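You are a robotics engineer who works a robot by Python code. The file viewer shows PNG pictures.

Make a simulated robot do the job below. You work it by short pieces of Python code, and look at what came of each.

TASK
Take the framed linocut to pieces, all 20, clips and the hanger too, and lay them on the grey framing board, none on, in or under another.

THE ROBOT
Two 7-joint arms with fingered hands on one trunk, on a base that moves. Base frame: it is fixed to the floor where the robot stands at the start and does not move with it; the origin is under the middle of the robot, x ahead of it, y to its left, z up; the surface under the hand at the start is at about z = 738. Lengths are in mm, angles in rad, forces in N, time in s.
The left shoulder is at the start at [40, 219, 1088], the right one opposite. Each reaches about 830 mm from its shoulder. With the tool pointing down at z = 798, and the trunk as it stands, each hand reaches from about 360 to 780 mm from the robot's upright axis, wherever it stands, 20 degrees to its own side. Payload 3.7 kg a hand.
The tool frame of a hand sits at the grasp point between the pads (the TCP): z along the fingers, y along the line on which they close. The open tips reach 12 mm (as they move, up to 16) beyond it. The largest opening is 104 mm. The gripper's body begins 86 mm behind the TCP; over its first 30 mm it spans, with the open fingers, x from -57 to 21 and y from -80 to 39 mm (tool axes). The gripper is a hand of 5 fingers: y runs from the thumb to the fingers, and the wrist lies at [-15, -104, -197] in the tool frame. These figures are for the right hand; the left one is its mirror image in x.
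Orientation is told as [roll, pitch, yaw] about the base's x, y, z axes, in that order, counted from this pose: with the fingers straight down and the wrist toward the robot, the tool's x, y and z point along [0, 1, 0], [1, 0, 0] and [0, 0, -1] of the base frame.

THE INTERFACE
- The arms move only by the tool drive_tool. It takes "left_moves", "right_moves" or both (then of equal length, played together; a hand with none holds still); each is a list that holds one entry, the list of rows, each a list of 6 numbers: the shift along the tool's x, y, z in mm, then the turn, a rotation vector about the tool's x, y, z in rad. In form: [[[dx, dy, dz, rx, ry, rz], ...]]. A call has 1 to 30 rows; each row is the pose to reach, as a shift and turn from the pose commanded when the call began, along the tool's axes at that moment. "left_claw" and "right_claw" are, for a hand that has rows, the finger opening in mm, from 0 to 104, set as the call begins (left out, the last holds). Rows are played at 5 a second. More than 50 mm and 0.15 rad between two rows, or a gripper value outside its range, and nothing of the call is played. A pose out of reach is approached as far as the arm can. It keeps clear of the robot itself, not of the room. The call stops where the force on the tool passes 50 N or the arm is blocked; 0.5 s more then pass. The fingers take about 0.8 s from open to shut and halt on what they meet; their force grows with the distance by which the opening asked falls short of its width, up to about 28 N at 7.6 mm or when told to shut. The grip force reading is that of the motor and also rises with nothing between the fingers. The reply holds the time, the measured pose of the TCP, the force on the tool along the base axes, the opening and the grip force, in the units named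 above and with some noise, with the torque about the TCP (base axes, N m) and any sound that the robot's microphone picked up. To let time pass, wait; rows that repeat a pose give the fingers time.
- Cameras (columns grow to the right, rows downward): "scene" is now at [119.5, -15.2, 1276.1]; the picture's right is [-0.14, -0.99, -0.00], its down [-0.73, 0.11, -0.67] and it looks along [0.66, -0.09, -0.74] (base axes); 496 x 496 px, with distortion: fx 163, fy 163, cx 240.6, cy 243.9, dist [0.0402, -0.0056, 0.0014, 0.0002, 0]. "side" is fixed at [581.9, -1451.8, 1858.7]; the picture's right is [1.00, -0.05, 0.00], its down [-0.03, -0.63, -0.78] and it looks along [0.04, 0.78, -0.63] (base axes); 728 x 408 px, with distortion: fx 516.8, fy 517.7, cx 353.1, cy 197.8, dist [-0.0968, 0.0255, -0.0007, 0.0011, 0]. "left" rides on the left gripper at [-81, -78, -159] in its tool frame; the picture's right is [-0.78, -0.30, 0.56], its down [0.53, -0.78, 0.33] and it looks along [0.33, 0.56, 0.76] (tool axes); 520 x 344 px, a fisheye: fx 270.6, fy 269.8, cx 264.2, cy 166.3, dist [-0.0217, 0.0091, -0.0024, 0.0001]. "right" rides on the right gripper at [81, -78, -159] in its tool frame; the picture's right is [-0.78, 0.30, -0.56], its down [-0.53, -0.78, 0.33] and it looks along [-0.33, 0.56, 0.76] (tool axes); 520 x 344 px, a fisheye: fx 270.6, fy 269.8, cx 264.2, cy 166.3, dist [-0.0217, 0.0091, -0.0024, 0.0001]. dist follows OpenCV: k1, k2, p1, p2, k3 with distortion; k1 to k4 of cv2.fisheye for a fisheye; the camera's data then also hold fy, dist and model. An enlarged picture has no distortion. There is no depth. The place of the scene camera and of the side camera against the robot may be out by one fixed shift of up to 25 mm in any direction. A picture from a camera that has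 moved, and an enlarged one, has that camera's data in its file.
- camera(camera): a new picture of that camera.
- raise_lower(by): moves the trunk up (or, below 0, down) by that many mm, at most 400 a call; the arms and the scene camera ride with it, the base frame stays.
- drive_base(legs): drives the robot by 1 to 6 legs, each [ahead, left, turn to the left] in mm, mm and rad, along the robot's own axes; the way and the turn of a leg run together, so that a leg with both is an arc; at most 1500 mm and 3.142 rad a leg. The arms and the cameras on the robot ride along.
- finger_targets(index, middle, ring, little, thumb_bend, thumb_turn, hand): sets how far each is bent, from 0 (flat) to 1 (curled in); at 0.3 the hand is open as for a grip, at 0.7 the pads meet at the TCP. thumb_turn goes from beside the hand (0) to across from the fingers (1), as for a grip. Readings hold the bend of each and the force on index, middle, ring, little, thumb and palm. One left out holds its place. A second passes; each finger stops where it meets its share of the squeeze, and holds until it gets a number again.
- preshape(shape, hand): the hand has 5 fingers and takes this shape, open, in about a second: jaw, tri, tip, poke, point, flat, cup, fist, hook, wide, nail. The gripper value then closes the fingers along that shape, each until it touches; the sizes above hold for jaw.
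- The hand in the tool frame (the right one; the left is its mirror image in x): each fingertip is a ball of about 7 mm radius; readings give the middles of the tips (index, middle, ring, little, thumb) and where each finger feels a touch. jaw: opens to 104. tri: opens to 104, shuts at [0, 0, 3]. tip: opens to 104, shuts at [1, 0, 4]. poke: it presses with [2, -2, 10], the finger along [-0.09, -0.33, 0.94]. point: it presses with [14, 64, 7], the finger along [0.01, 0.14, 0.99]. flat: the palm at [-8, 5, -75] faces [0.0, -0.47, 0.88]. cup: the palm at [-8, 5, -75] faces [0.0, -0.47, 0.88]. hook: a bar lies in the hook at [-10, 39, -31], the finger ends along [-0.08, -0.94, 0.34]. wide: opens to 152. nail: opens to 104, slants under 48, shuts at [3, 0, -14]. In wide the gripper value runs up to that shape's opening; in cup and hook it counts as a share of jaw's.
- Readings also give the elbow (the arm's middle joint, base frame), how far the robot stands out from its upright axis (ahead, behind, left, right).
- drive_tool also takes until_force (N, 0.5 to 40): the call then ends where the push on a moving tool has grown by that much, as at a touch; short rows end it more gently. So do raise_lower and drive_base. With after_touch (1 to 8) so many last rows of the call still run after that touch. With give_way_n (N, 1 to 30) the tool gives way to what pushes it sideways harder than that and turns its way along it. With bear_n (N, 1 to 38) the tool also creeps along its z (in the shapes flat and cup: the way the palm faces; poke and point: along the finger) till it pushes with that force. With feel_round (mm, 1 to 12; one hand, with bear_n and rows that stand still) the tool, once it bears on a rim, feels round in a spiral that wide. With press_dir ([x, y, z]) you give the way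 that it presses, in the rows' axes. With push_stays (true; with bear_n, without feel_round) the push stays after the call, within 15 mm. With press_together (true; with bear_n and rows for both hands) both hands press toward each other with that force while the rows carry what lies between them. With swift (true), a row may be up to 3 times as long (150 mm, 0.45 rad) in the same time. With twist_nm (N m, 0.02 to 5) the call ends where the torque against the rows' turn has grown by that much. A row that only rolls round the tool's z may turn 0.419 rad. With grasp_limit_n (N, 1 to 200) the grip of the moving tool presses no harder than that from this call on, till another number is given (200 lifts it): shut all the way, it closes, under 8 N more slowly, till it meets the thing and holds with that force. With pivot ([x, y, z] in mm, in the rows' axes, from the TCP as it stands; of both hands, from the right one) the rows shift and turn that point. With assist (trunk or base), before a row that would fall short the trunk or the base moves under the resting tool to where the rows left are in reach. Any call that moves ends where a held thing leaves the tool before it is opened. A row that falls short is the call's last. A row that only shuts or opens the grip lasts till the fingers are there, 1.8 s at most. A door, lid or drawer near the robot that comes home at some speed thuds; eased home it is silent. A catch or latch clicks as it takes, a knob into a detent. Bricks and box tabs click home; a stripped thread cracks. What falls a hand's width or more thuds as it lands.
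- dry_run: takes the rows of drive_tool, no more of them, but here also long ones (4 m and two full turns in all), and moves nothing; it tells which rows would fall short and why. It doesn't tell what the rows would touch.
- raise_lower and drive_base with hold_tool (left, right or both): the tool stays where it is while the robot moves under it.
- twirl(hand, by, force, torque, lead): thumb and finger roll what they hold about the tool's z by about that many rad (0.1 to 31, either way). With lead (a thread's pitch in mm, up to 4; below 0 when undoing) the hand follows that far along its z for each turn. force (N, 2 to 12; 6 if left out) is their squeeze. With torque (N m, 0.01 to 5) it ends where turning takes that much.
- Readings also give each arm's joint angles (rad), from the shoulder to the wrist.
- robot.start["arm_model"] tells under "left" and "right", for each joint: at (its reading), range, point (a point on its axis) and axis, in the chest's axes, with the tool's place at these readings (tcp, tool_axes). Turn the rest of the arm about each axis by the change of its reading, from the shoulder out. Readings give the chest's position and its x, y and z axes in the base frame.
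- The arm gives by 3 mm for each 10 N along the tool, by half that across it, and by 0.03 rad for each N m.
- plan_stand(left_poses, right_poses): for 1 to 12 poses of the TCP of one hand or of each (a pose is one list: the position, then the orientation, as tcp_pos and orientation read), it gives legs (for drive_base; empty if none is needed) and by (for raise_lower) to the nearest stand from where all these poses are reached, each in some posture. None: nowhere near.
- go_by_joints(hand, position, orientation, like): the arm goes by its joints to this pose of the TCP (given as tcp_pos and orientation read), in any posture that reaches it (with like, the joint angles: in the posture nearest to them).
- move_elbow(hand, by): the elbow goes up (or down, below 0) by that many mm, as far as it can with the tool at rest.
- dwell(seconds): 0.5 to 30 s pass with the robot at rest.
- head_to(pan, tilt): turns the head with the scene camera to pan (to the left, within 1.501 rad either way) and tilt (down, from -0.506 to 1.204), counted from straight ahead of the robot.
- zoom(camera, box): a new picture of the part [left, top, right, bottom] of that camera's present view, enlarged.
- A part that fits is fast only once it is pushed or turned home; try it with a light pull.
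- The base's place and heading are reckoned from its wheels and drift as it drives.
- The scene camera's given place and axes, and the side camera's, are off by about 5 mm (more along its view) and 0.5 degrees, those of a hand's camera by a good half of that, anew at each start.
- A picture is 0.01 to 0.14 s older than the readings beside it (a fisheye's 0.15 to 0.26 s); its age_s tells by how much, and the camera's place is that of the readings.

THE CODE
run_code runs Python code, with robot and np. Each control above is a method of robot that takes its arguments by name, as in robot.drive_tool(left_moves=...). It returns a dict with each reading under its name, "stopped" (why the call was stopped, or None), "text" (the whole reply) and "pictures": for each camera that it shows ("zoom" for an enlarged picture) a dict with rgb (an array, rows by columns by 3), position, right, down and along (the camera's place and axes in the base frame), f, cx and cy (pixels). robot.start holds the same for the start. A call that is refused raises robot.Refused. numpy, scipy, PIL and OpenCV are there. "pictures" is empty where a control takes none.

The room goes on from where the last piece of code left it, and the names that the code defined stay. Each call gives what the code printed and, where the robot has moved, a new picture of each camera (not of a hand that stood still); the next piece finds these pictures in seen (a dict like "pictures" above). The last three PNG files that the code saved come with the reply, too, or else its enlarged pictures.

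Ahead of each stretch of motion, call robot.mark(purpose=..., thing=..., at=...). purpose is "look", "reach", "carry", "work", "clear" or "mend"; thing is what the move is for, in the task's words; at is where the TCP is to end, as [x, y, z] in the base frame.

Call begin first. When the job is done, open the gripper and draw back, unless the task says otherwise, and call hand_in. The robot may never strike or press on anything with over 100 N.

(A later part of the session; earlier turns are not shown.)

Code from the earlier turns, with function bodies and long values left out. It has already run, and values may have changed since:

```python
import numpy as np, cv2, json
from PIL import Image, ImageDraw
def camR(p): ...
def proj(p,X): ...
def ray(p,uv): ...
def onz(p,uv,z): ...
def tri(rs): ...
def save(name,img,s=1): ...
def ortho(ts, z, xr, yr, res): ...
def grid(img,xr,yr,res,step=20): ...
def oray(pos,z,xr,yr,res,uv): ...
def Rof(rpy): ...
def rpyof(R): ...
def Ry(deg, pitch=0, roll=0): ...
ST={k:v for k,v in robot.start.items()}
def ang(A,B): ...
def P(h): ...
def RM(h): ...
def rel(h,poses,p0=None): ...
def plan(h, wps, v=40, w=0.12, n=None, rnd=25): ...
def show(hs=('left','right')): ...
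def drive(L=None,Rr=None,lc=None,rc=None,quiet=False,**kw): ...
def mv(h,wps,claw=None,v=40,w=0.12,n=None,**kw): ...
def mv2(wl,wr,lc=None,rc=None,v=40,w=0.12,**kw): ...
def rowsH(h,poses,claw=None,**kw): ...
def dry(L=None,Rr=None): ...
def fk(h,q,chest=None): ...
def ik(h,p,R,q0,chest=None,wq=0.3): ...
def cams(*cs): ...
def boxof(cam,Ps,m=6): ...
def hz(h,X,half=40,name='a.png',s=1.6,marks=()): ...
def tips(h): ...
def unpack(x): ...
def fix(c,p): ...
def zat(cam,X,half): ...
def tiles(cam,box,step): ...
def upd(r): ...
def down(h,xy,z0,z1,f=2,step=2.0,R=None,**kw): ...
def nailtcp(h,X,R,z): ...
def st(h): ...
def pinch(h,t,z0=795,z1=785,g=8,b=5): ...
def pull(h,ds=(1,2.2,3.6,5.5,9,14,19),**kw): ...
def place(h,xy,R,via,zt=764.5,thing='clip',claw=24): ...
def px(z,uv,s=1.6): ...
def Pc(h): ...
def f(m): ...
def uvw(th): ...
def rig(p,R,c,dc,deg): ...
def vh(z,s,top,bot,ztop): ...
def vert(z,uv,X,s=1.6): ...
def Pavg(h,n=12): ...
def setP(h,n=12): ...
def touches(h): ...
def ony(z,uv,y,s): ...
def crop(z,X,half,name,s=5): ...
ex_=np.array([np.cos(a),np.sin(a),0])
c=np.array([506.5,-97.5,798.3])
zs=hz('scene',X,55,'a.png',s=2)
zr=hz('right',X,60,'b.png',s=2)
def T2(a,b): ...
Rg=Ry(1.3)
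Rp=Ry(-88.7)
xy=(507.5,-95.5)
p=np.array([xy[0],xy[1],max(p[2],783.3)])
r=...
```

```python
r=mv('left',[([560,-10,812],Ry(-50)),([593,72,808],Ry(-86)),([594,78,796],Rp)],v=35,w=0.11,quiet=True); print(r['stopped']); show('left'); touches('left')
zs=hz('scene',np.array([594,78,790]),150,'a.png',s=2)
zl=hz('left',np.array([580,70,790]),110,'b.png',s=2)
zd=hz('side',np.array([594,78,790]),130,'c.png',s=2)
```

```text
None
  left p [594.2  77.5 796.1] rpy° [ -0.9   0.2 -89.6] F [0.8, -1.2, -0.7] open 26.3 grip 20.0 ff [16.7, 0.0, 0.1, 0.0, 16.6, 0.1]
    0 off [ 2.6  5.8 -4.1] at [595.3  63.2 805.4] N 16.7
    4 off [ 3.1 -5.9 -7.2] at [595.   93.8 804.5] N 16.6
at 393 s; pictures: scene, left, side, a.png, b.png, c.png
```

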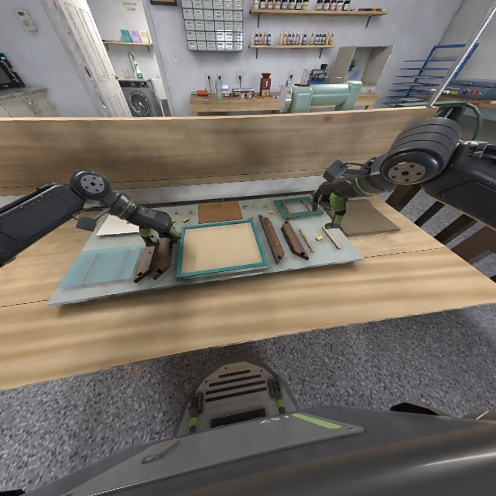

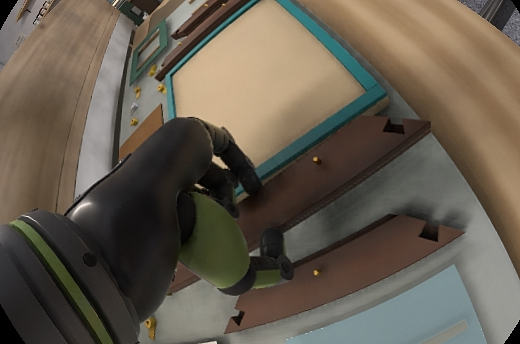

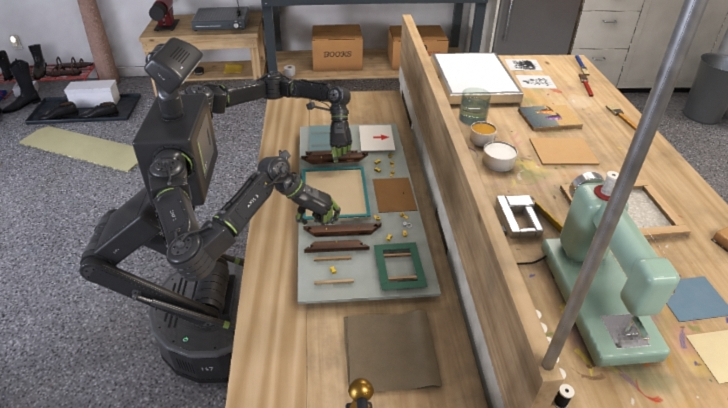

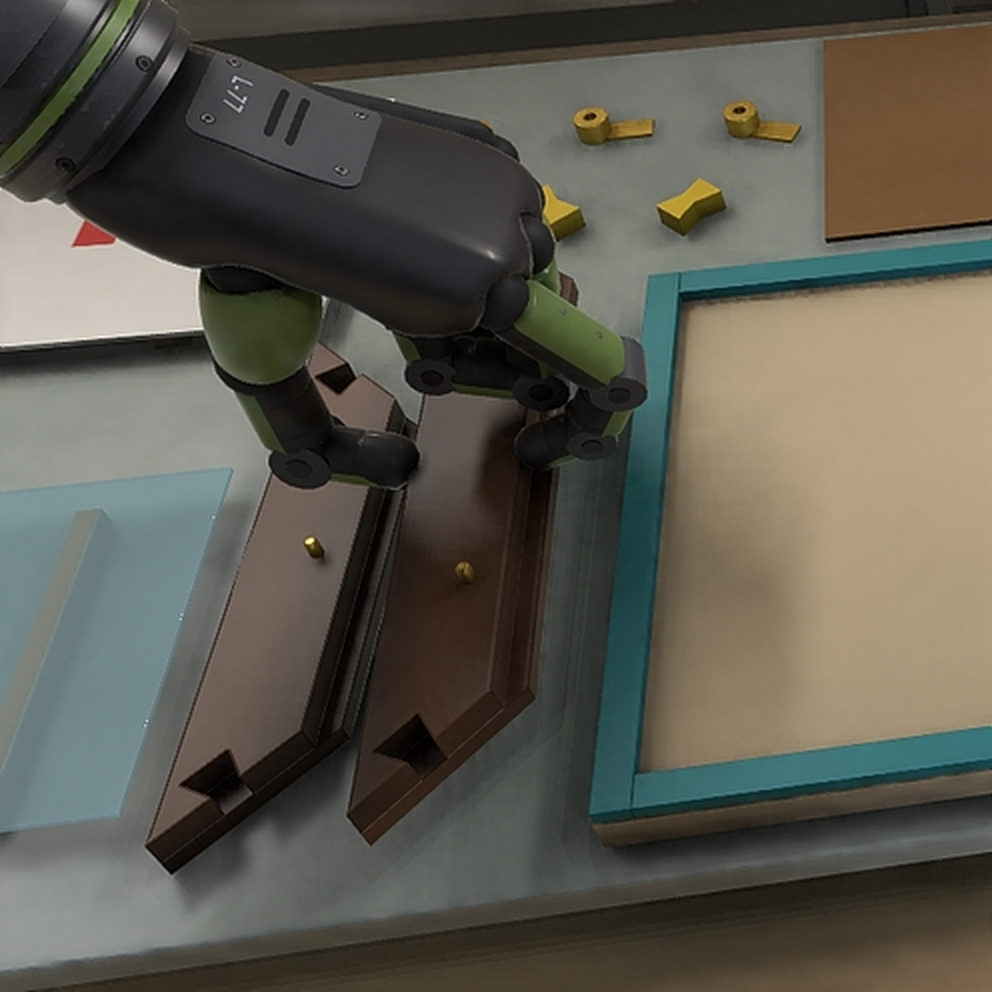

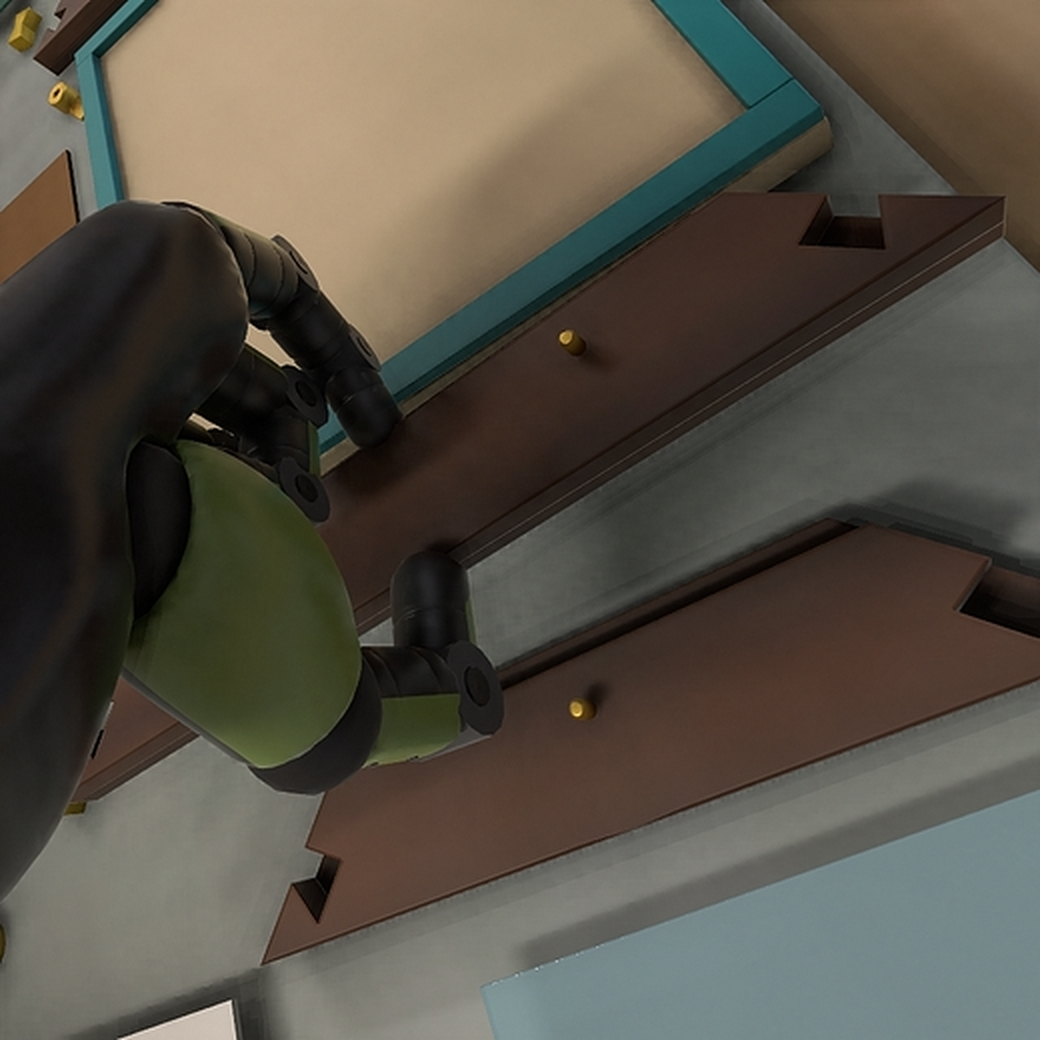

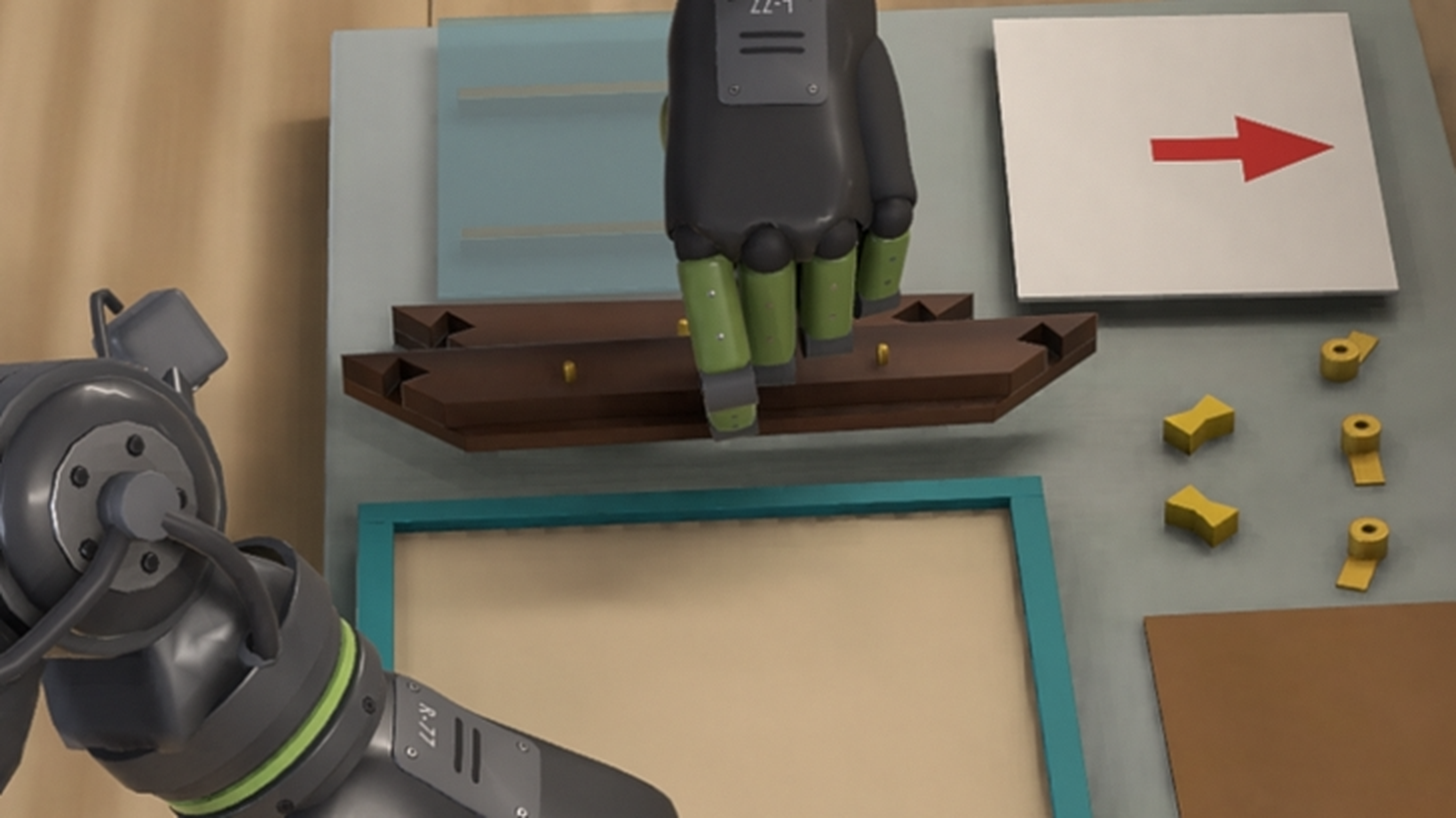

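```python
def uv(a,s=2): return (np.array(a,float)+.5)/s-.5
def T3(*ps):
    X,e=tri([ray(z_,uv(a_)) for z_,a_ in ps]); return X.round(1),np.round(e,1)
print('near tip top',T3((zs,(348,816)),(zl,(1003,198)),(zd,(343,355))))
print('near inner top',T3((zs,(492,692)),(zl,(724,193)),(zd,(443,404))))
print('far tip top',onz(zd,uv((1096,314)),811).round(1),onz(zd,uv((343,355)),811).round(1))
print('far tip bottom',T3((zl,(88,800)),(zd,(1097,351))))
print('pin nb',T3((zs,(310,542)),(zl,(581,710)),(zd,(684,321))))
print('thumb IP',T3((zs,(298,468)),(zl,(477,686))))
print('index DIP',T3((zs,(592,446)),(zl,(364,348))))
print('fence',onz(zs,uv((590,820)),788).round(1),onz(zs,uv((649,276)),788).round(1))
print('nb inner',onz(zs,uv((302,733)),786.5).round(1),onz(zs,uv((394,400)),786.5).round(1))
print('key',onz(zd,uv((1164,424)),782).round(1))
```

```text
near tip top (array([470.4,  86.9, 809.9]), array([0.3, 0.8, 1. ]))
near inner top (array([503.4,  56.9, 810.5]), array([0.3, 0.3, 0.4]))
far tip top [713.6  97.2 811. ] [471.5  85.  811. ]
far tip bottom (array([715. ,  99.6, 795.9]), array([1., 1.]))
pin nb (array([579.9, 127.9, 791.4]), array([0.6, 1.2, 0.8]))
thumb IP (array([585.5, 121.6, 817.9]), array([0., 0.]))
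index DIP (array([587.1,  40.4, 813.7]), array([0.1, 0.1]))
fence [474.7  34.8 788. ] [691.6  40.9 788. ]
nb inner [514.4 117.  786.5] [643.2 117.1 786.5]
key [734.7  75.8 782. ]
at 393 s; pictures: none, as the robot has not moved
```

```python
Rp2=Ry(-90.0)
xy=(598.5,78.0)
r=rowsH('left',[([596.5,78,790],Ry(-89.4)),([xy[0],xy[1],785],Rp2),([xy[0],xy[1],781],Rp2),([xy[0],xy[1],778.5],Rp2),([xy[0],xy[1],776.5],Rp2),([xy[0],xy[1],775],Rp2),([xy[0],xy[1],773.5],Rp2),([xy[0],xy[1],772],Rp2)],until_force=1.5,quiet=True)
print(r['stopped']); show('left'); touches('left')
zs=hz('scene',np.array([594,78,780]),130,'a.png',s=2)
zd=hz('side',np.array([594,78,780]),130,'c.png',s=2)
```

```text
stopped in row 7 (left hand): the force on the tool changed by as much as was asked; the commanded pose now lies on the row's line, as far along as the tool got
  left p [599.9  78.2 777.5] rpy° [ -0.5   0.2 -90.9] F [0.1, 0.2, 0.1] open 26.3 grip 19.9 ff [19.2, 0.0, 0.1, 0.0, 17.8, 0.1]
    0 off [ 3.   5.1 -4.3] at [601.   63.2 786.6] N 19.2
    4 off [ 2.3 -5.4 -5.5] at [601.7  95.3 786.8] N 17.8
at 395 s; pictures: scene, left, side, a.png, c.png
```

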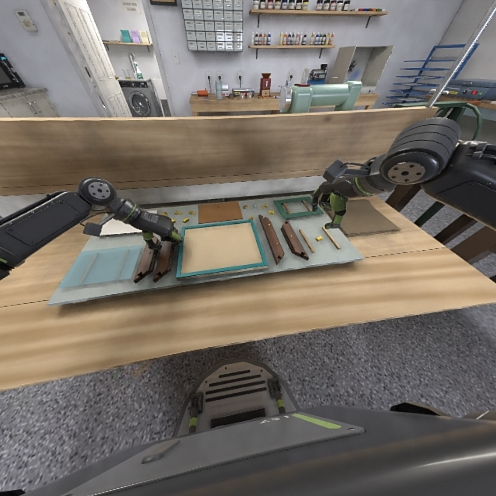

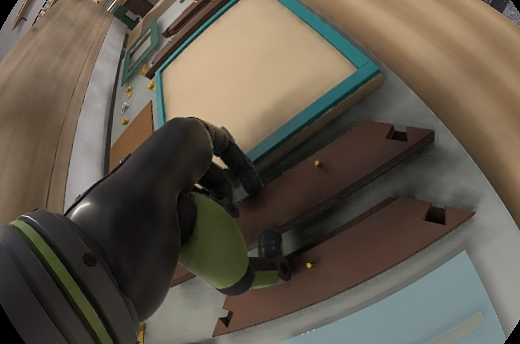

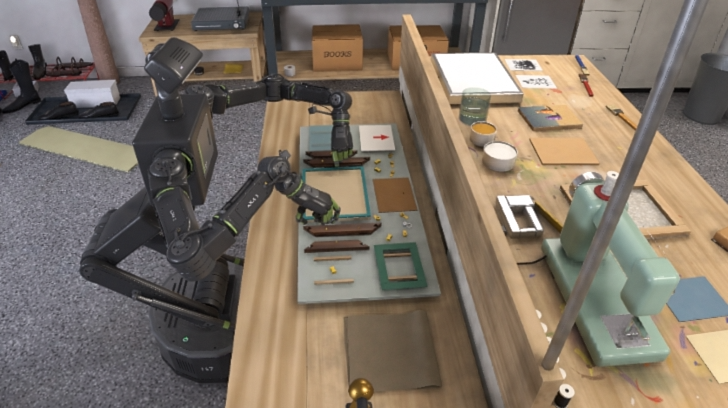

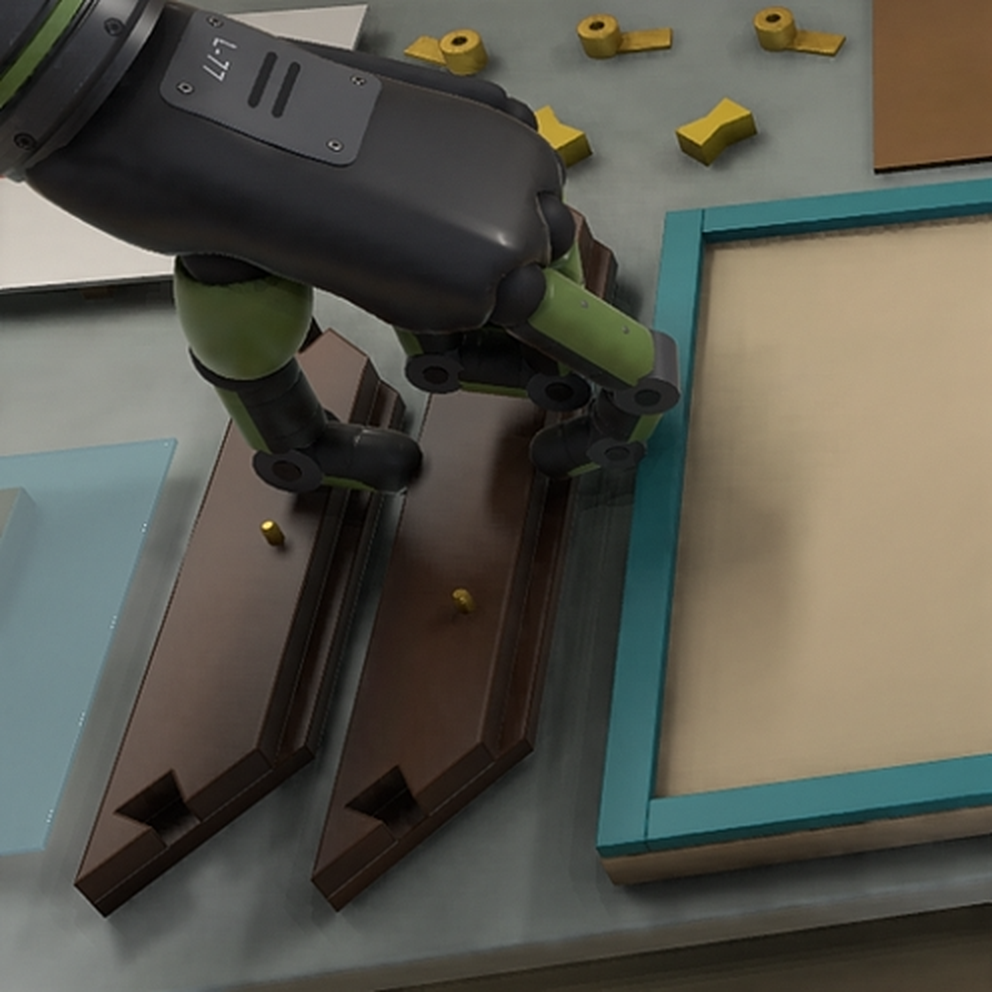

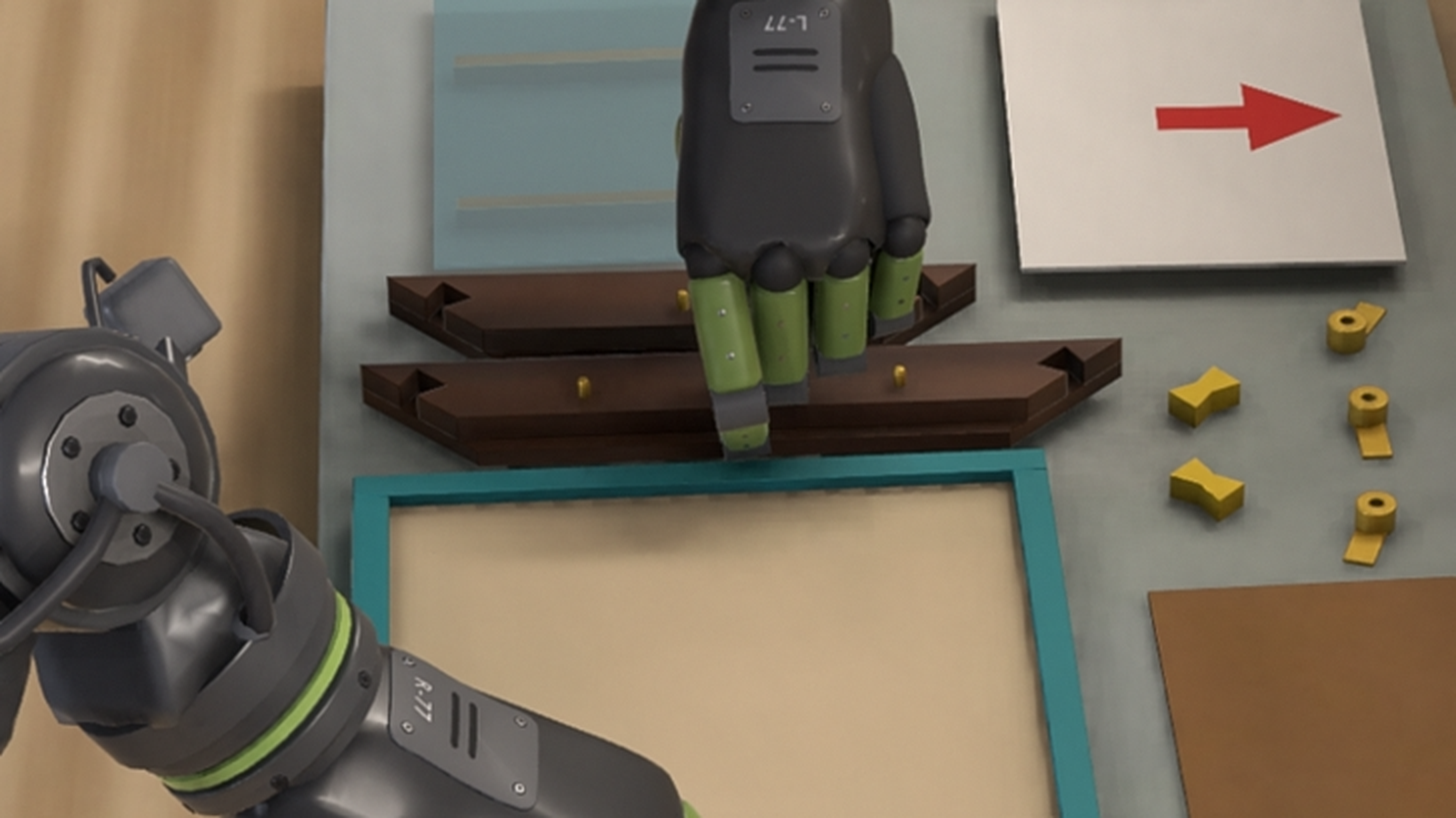

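```python
p=np.array([598.8,78.0,777.0])
robot.mark(purpose='clear',thing='near long rail',at=[520,170,900])
r=rowsH('left',[(p,None),(p+[0,0,1],None),(p+[0,0,5],None),(p+[0,0,15],None),(p+[-2,2,32],None)],claw=37,quiet=True); print(r['stopped']); show('left')
if ST['left_opening']>34 and max(ST['left_finger_forces'][:5] if 'left_finger_forces' in ST else [0])<1:
    r=mv('left',[([580,100,850],Ry(-70)),([520,170,900],Ry(0))],claw=60,v=40,w=0.14,quiet=True); print(r['stopped']); show('left')
hz('scene',np.array([620,120,780]),230,'a.png',s=2)
hz('side',np.array([650,-60,780]),400,'b.png',s=2)
hz('left',np.array([590,100,780]),170,'c.png',s=2)
```

```text
None
  left p [598.   79.9 807.4] rpy° [ -0.5   0.3 -90.9] F [0.2, 0.1, 0.3] open 36.1 grip 0.1 ff [0.0, 0.0, 0.0, 0.0, 0.1, 0.1]
None
  left p [519.5 169.7 902.1] rpy° [ 0.3  0.3 -0.6] F [-0.3, -0.3, -0.8] open 60.1 grip 0.0 ff [0.1, 0.1, 0.0, 0.0, 0.0, 0.0]
at 400 s; pictures: scene, left, side, a.png, b.png, c.png
```

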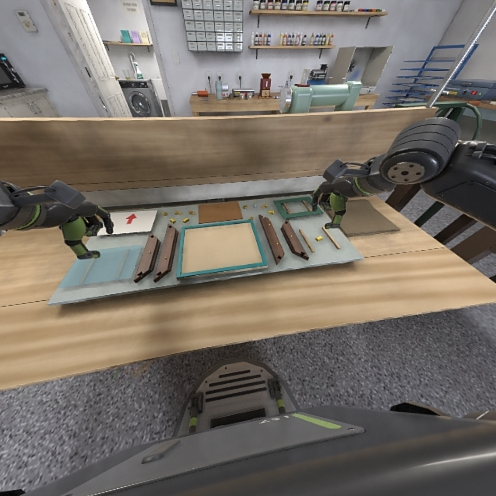

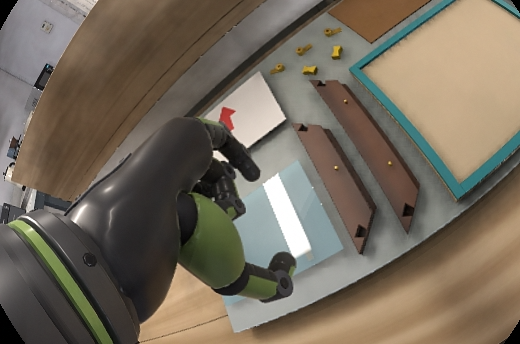

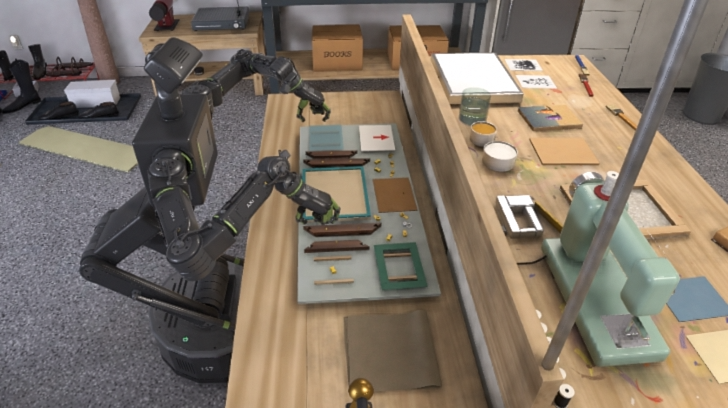

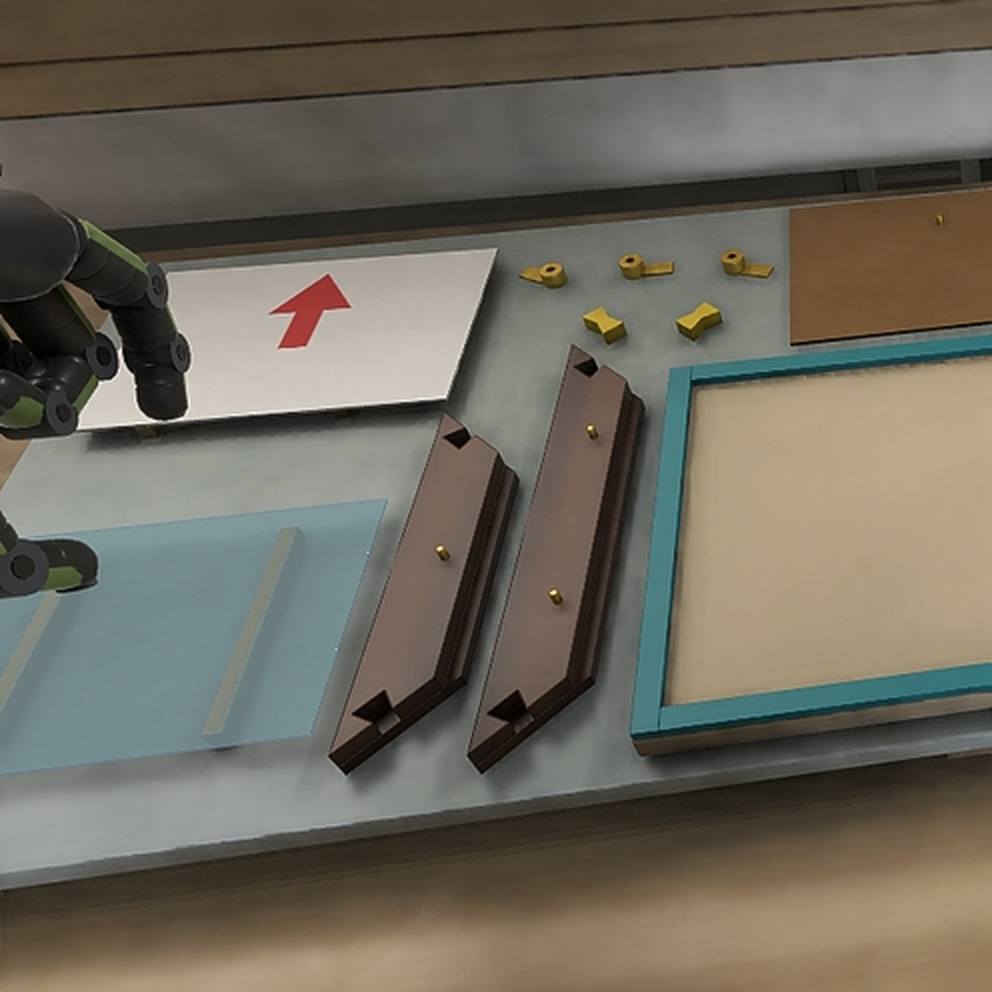

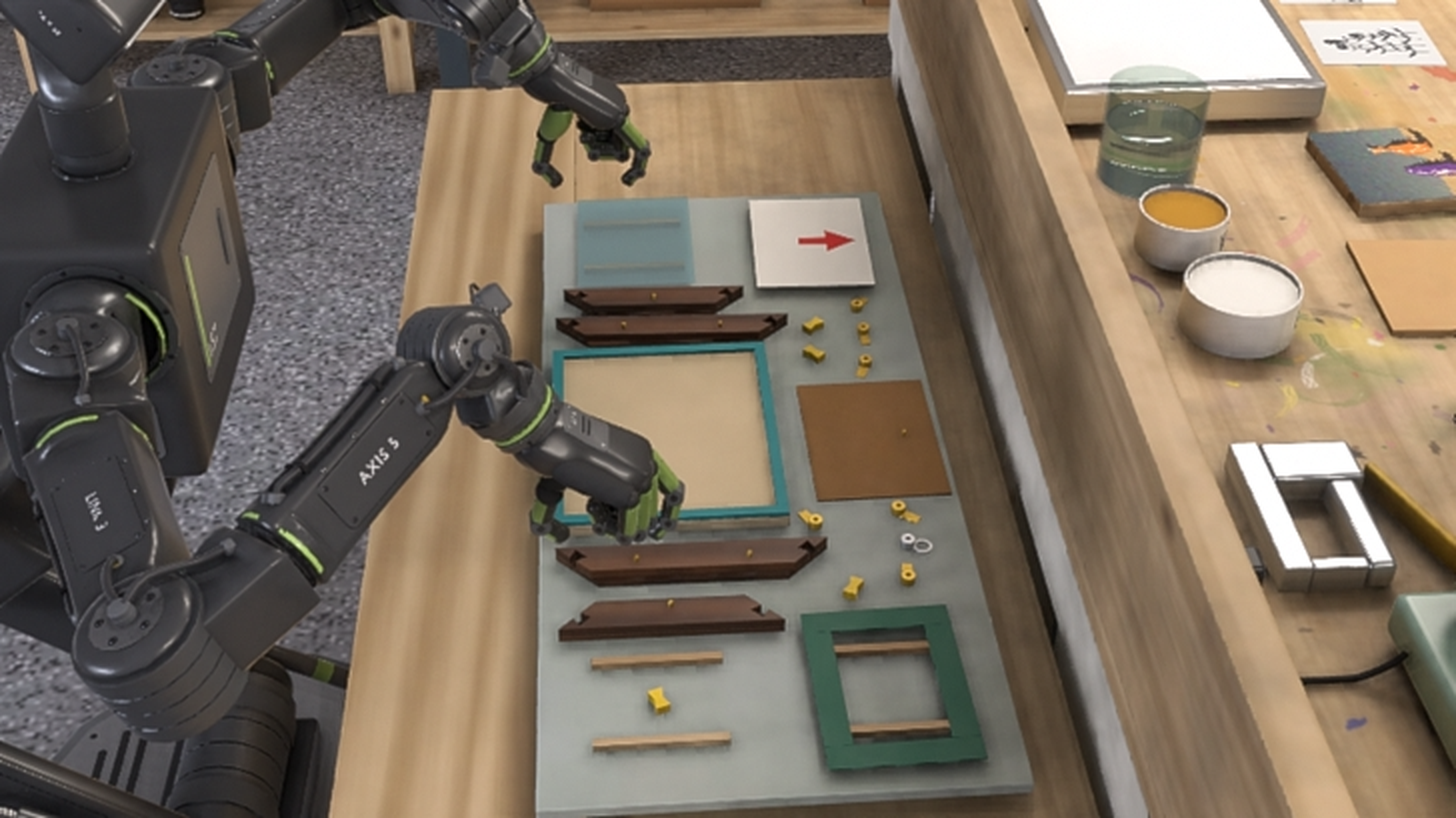

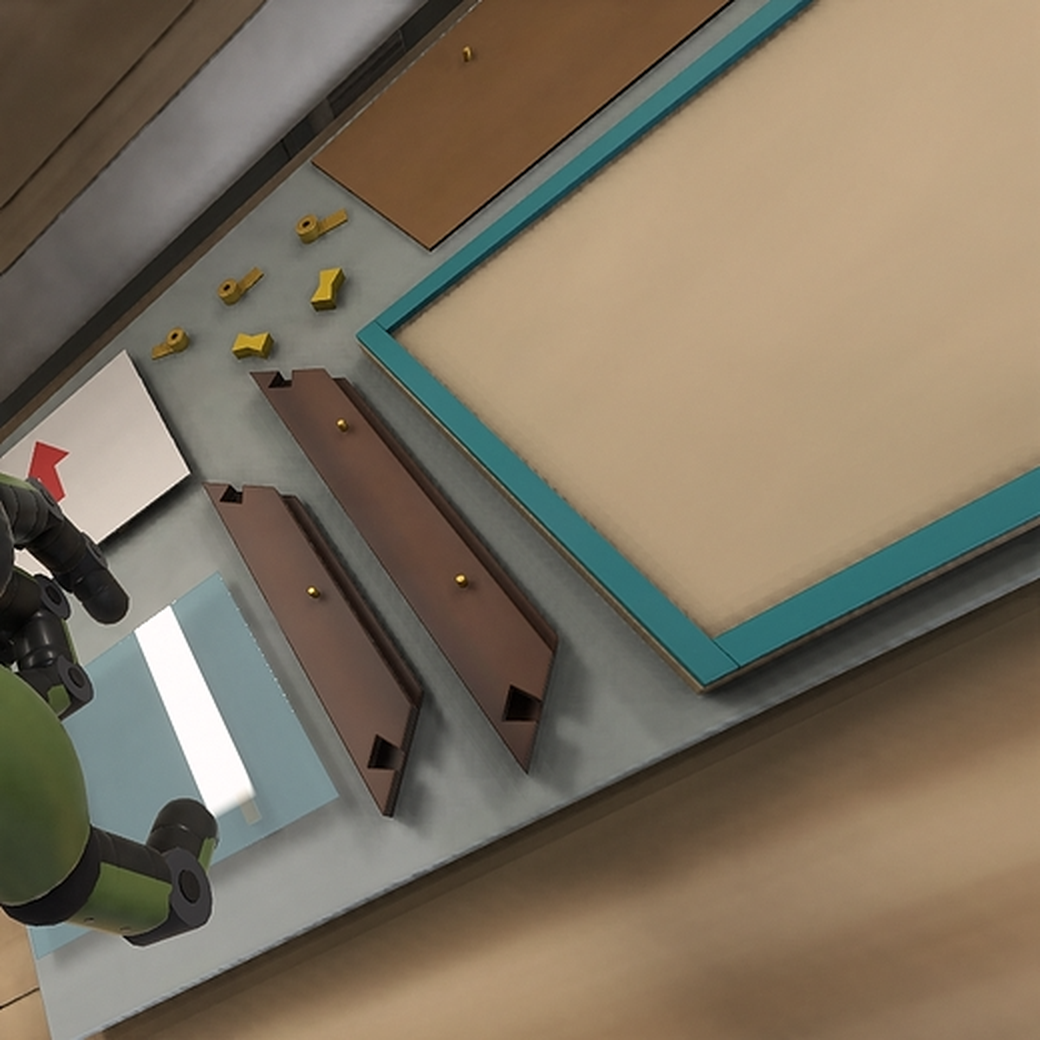

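```python
z1=hz('left',np.array([497,166,783]),12,'a.png',s=2)
z2=hz('left',np.array([690,158,783]),12,'b.png',s=2)
z3=hz('left',np.array([622,168,783]),12,'c.png',s=2)
print(z1['f'],z1['position'])
```

```text
1939.8 [ 444.72   89.98 1063.15]
at 400 s; pictures: a.png, b.png, c.png
```

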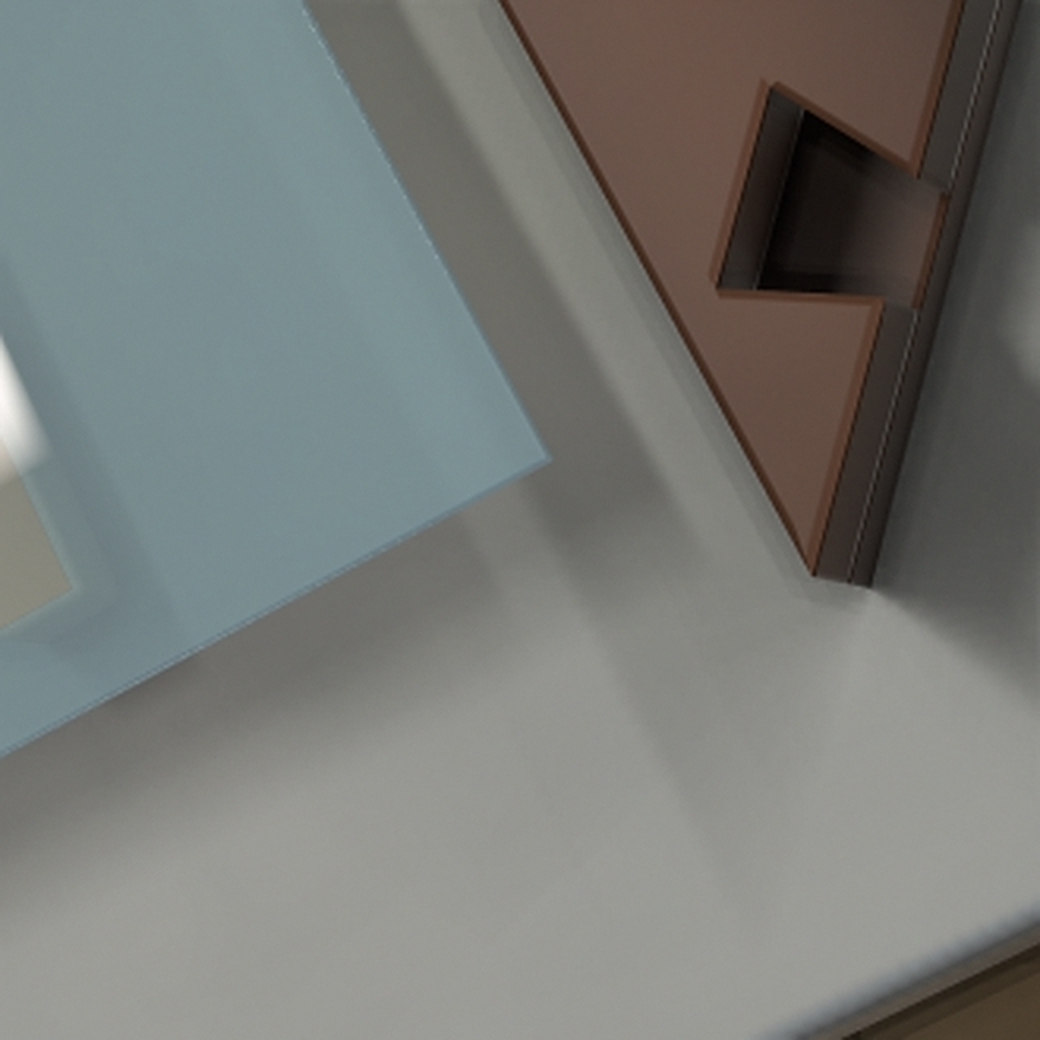

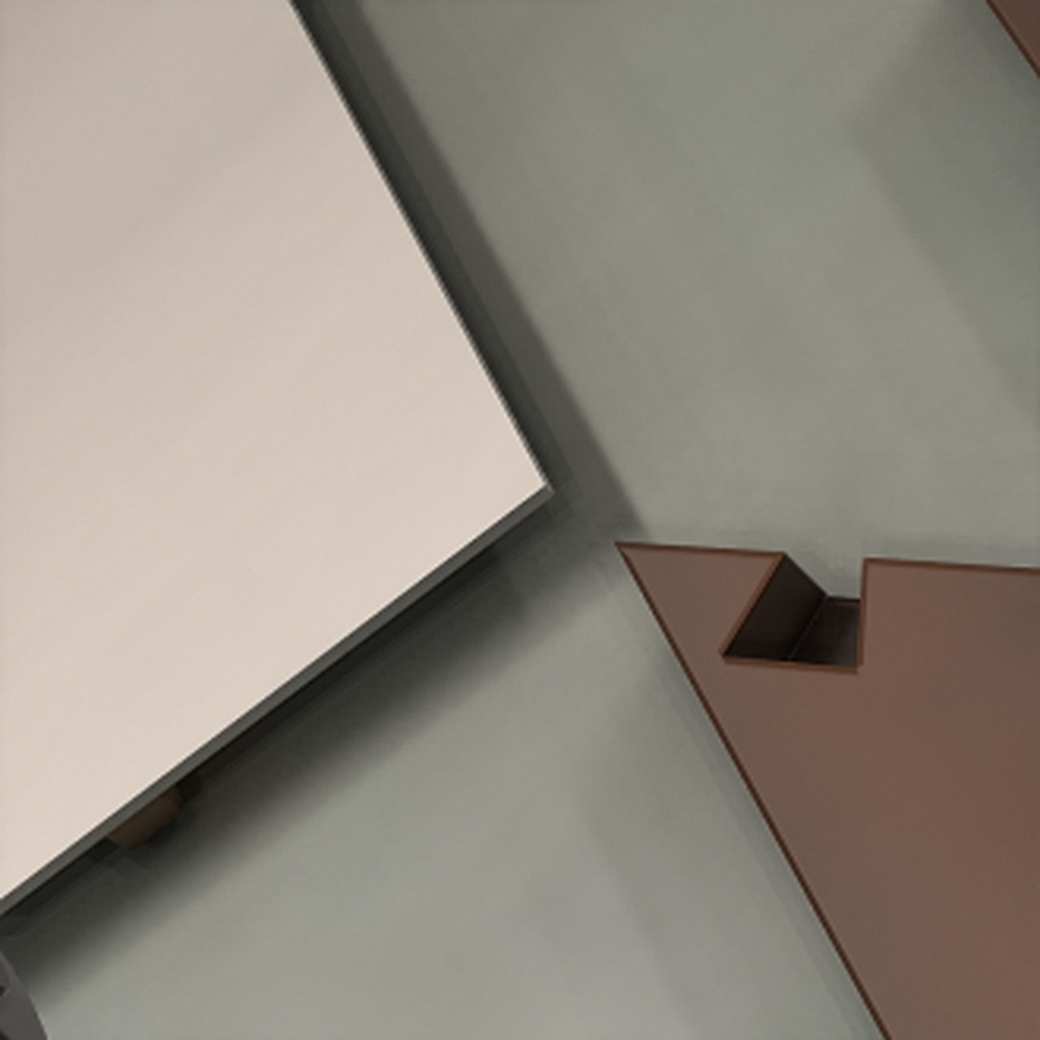

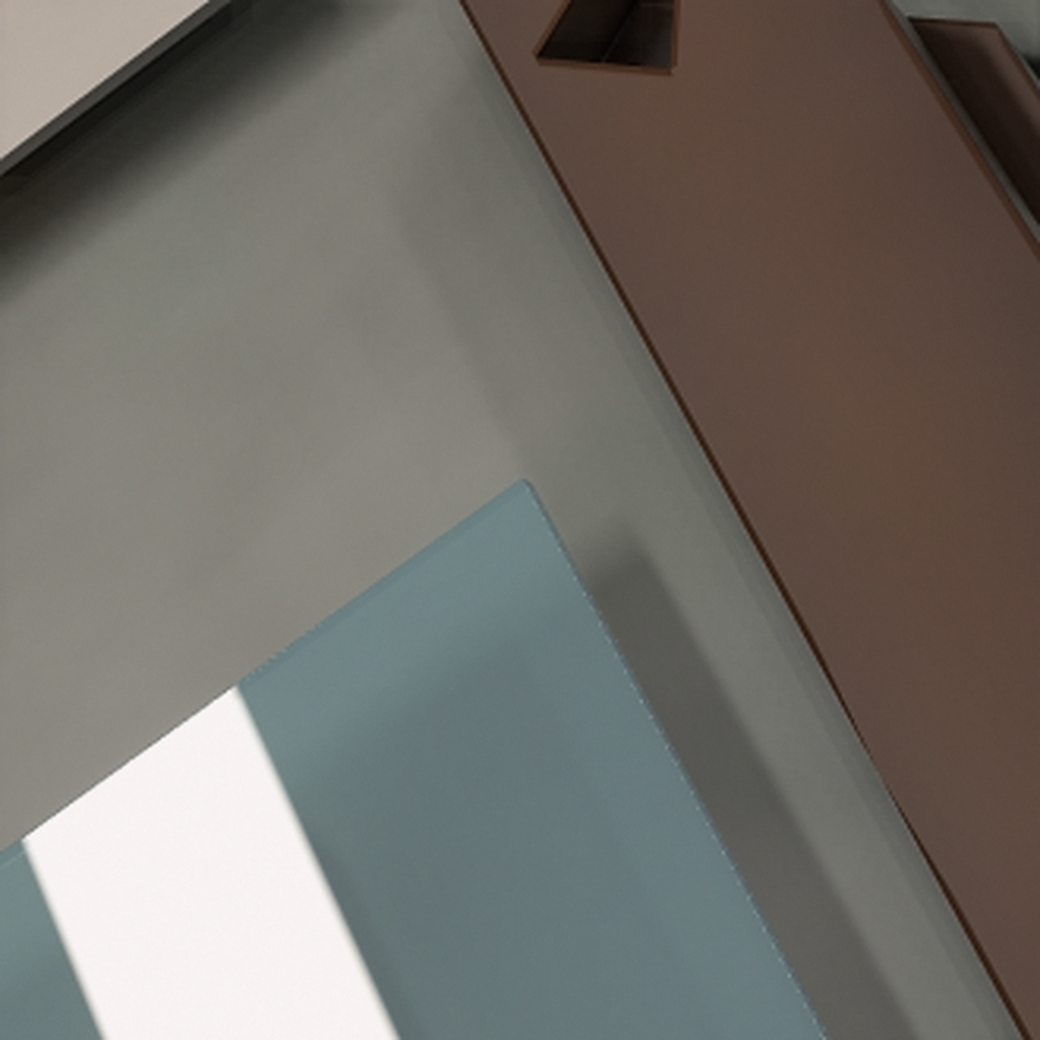

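```python
z1=hz('right',np.array([730,-205,773]),15,'a.png',s=2)
z2=hz('right',np.array([800,-240,776]),15,'b.png',s=2)
z3=hz('left',np.array([770,-50,774]),40,'c.png',s=2)
```

```text
at 400 s; pictures: a.png, b.png, c.png
```

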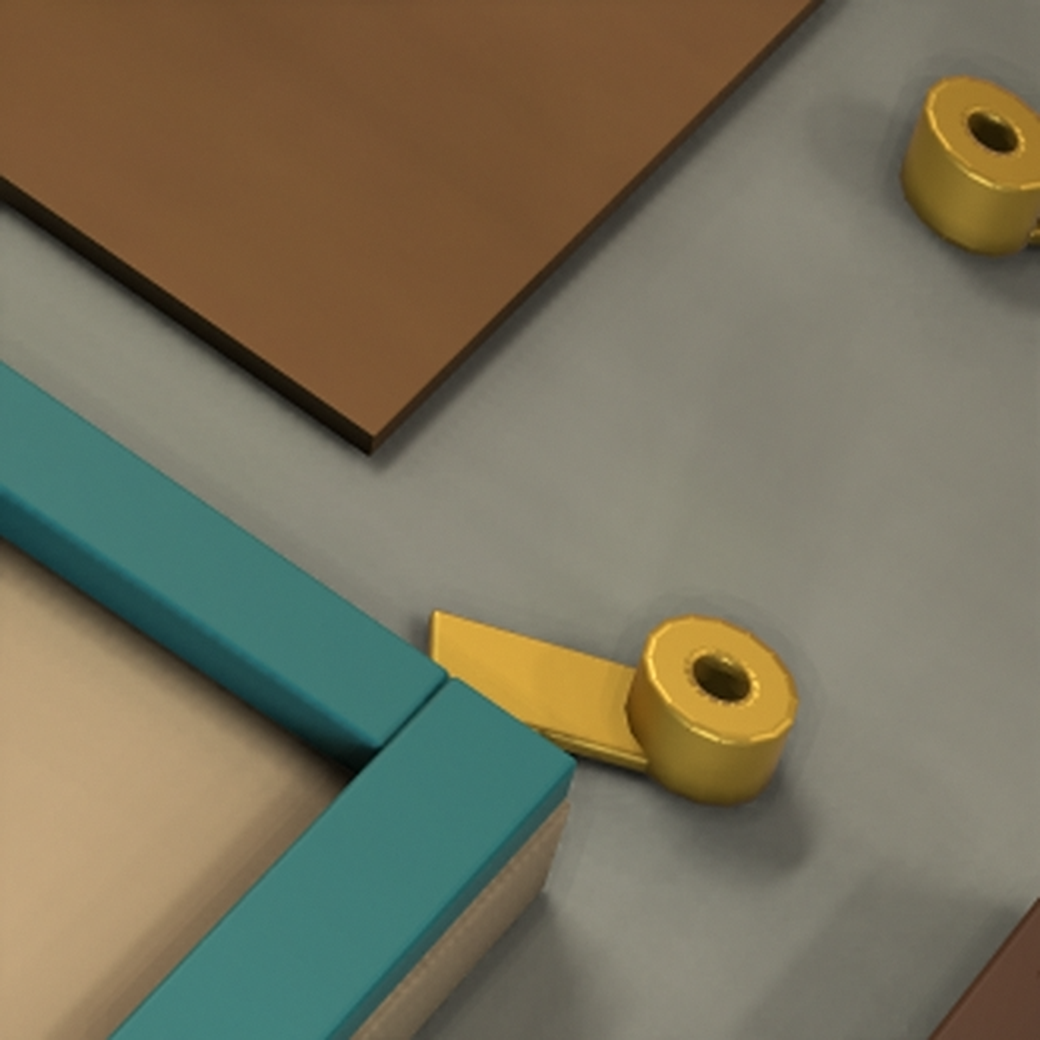

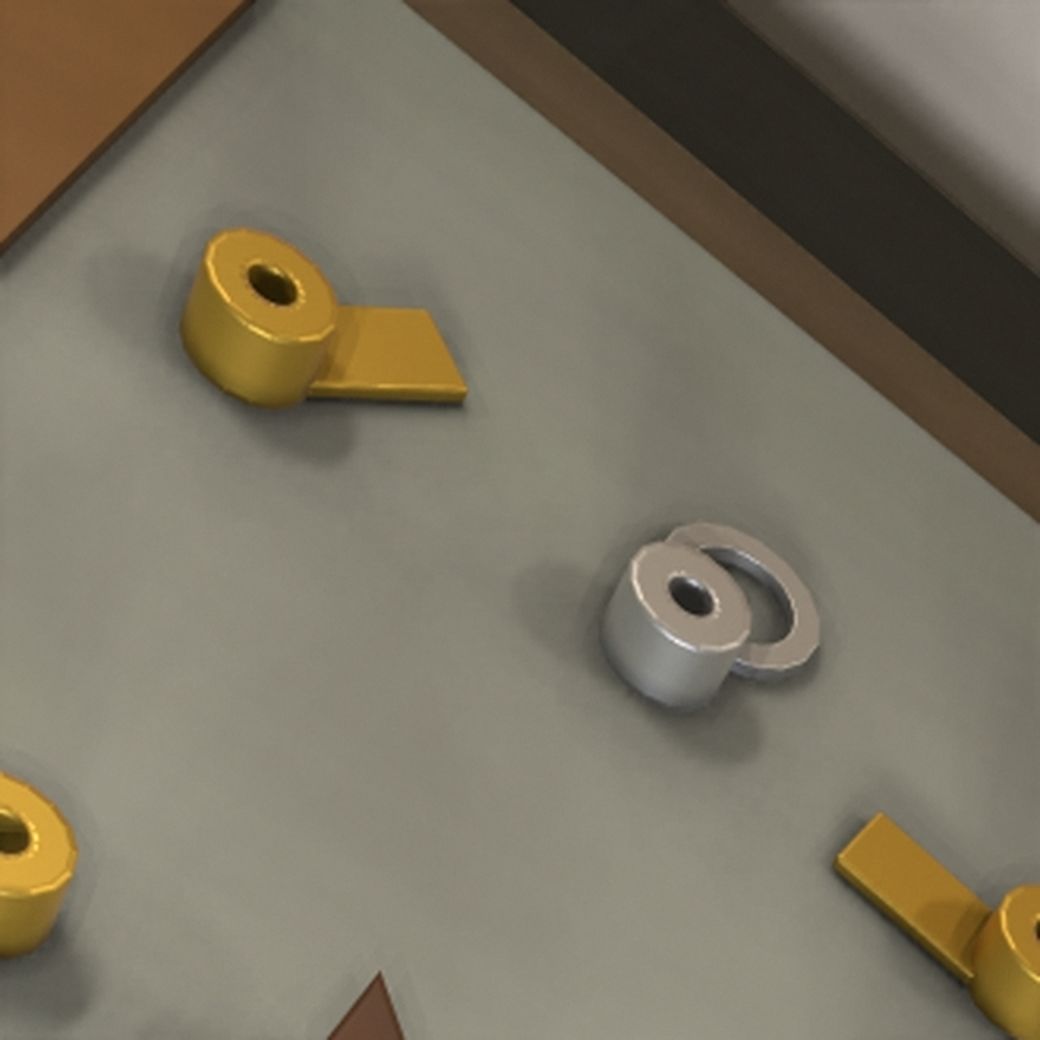

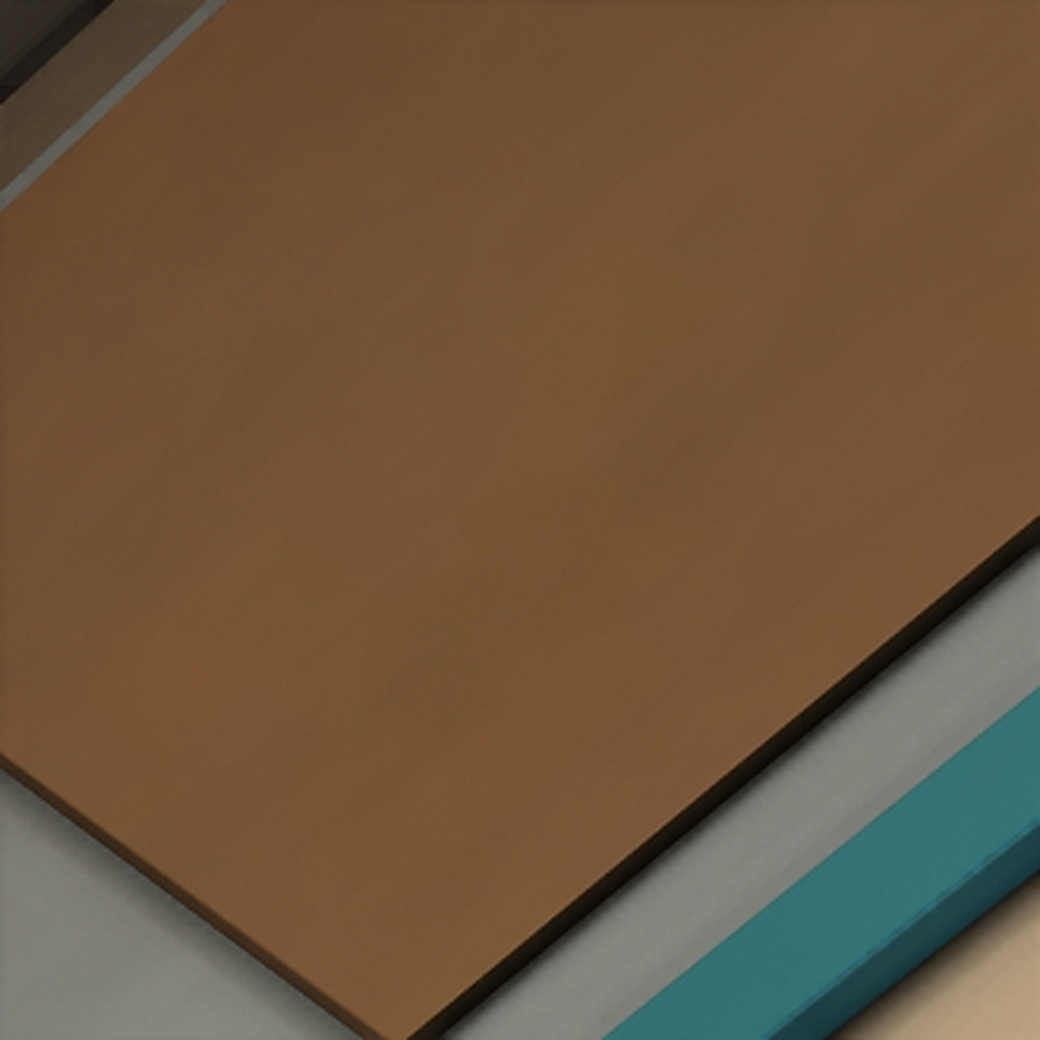

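```python
def zb(cam,box,name,s=1.5):
    r=robot.zoom(camera=cam,box=box); a=r['pictures']['zoom']['rgb']
    Image.fromarray(a).resize((int(a.shape[1]*s),int(a.shape[0]*s)),Image.LANCZOS).save(name)
zb('side',[230,80,460,210],'a.png',2)
zb('side',[220,260,470,400],'b.png',2)
zb('scene',[150,150,330,330],'c.png',2.2)
```

```text
at 400 s; pictures: a.png, b.png, c.png
```

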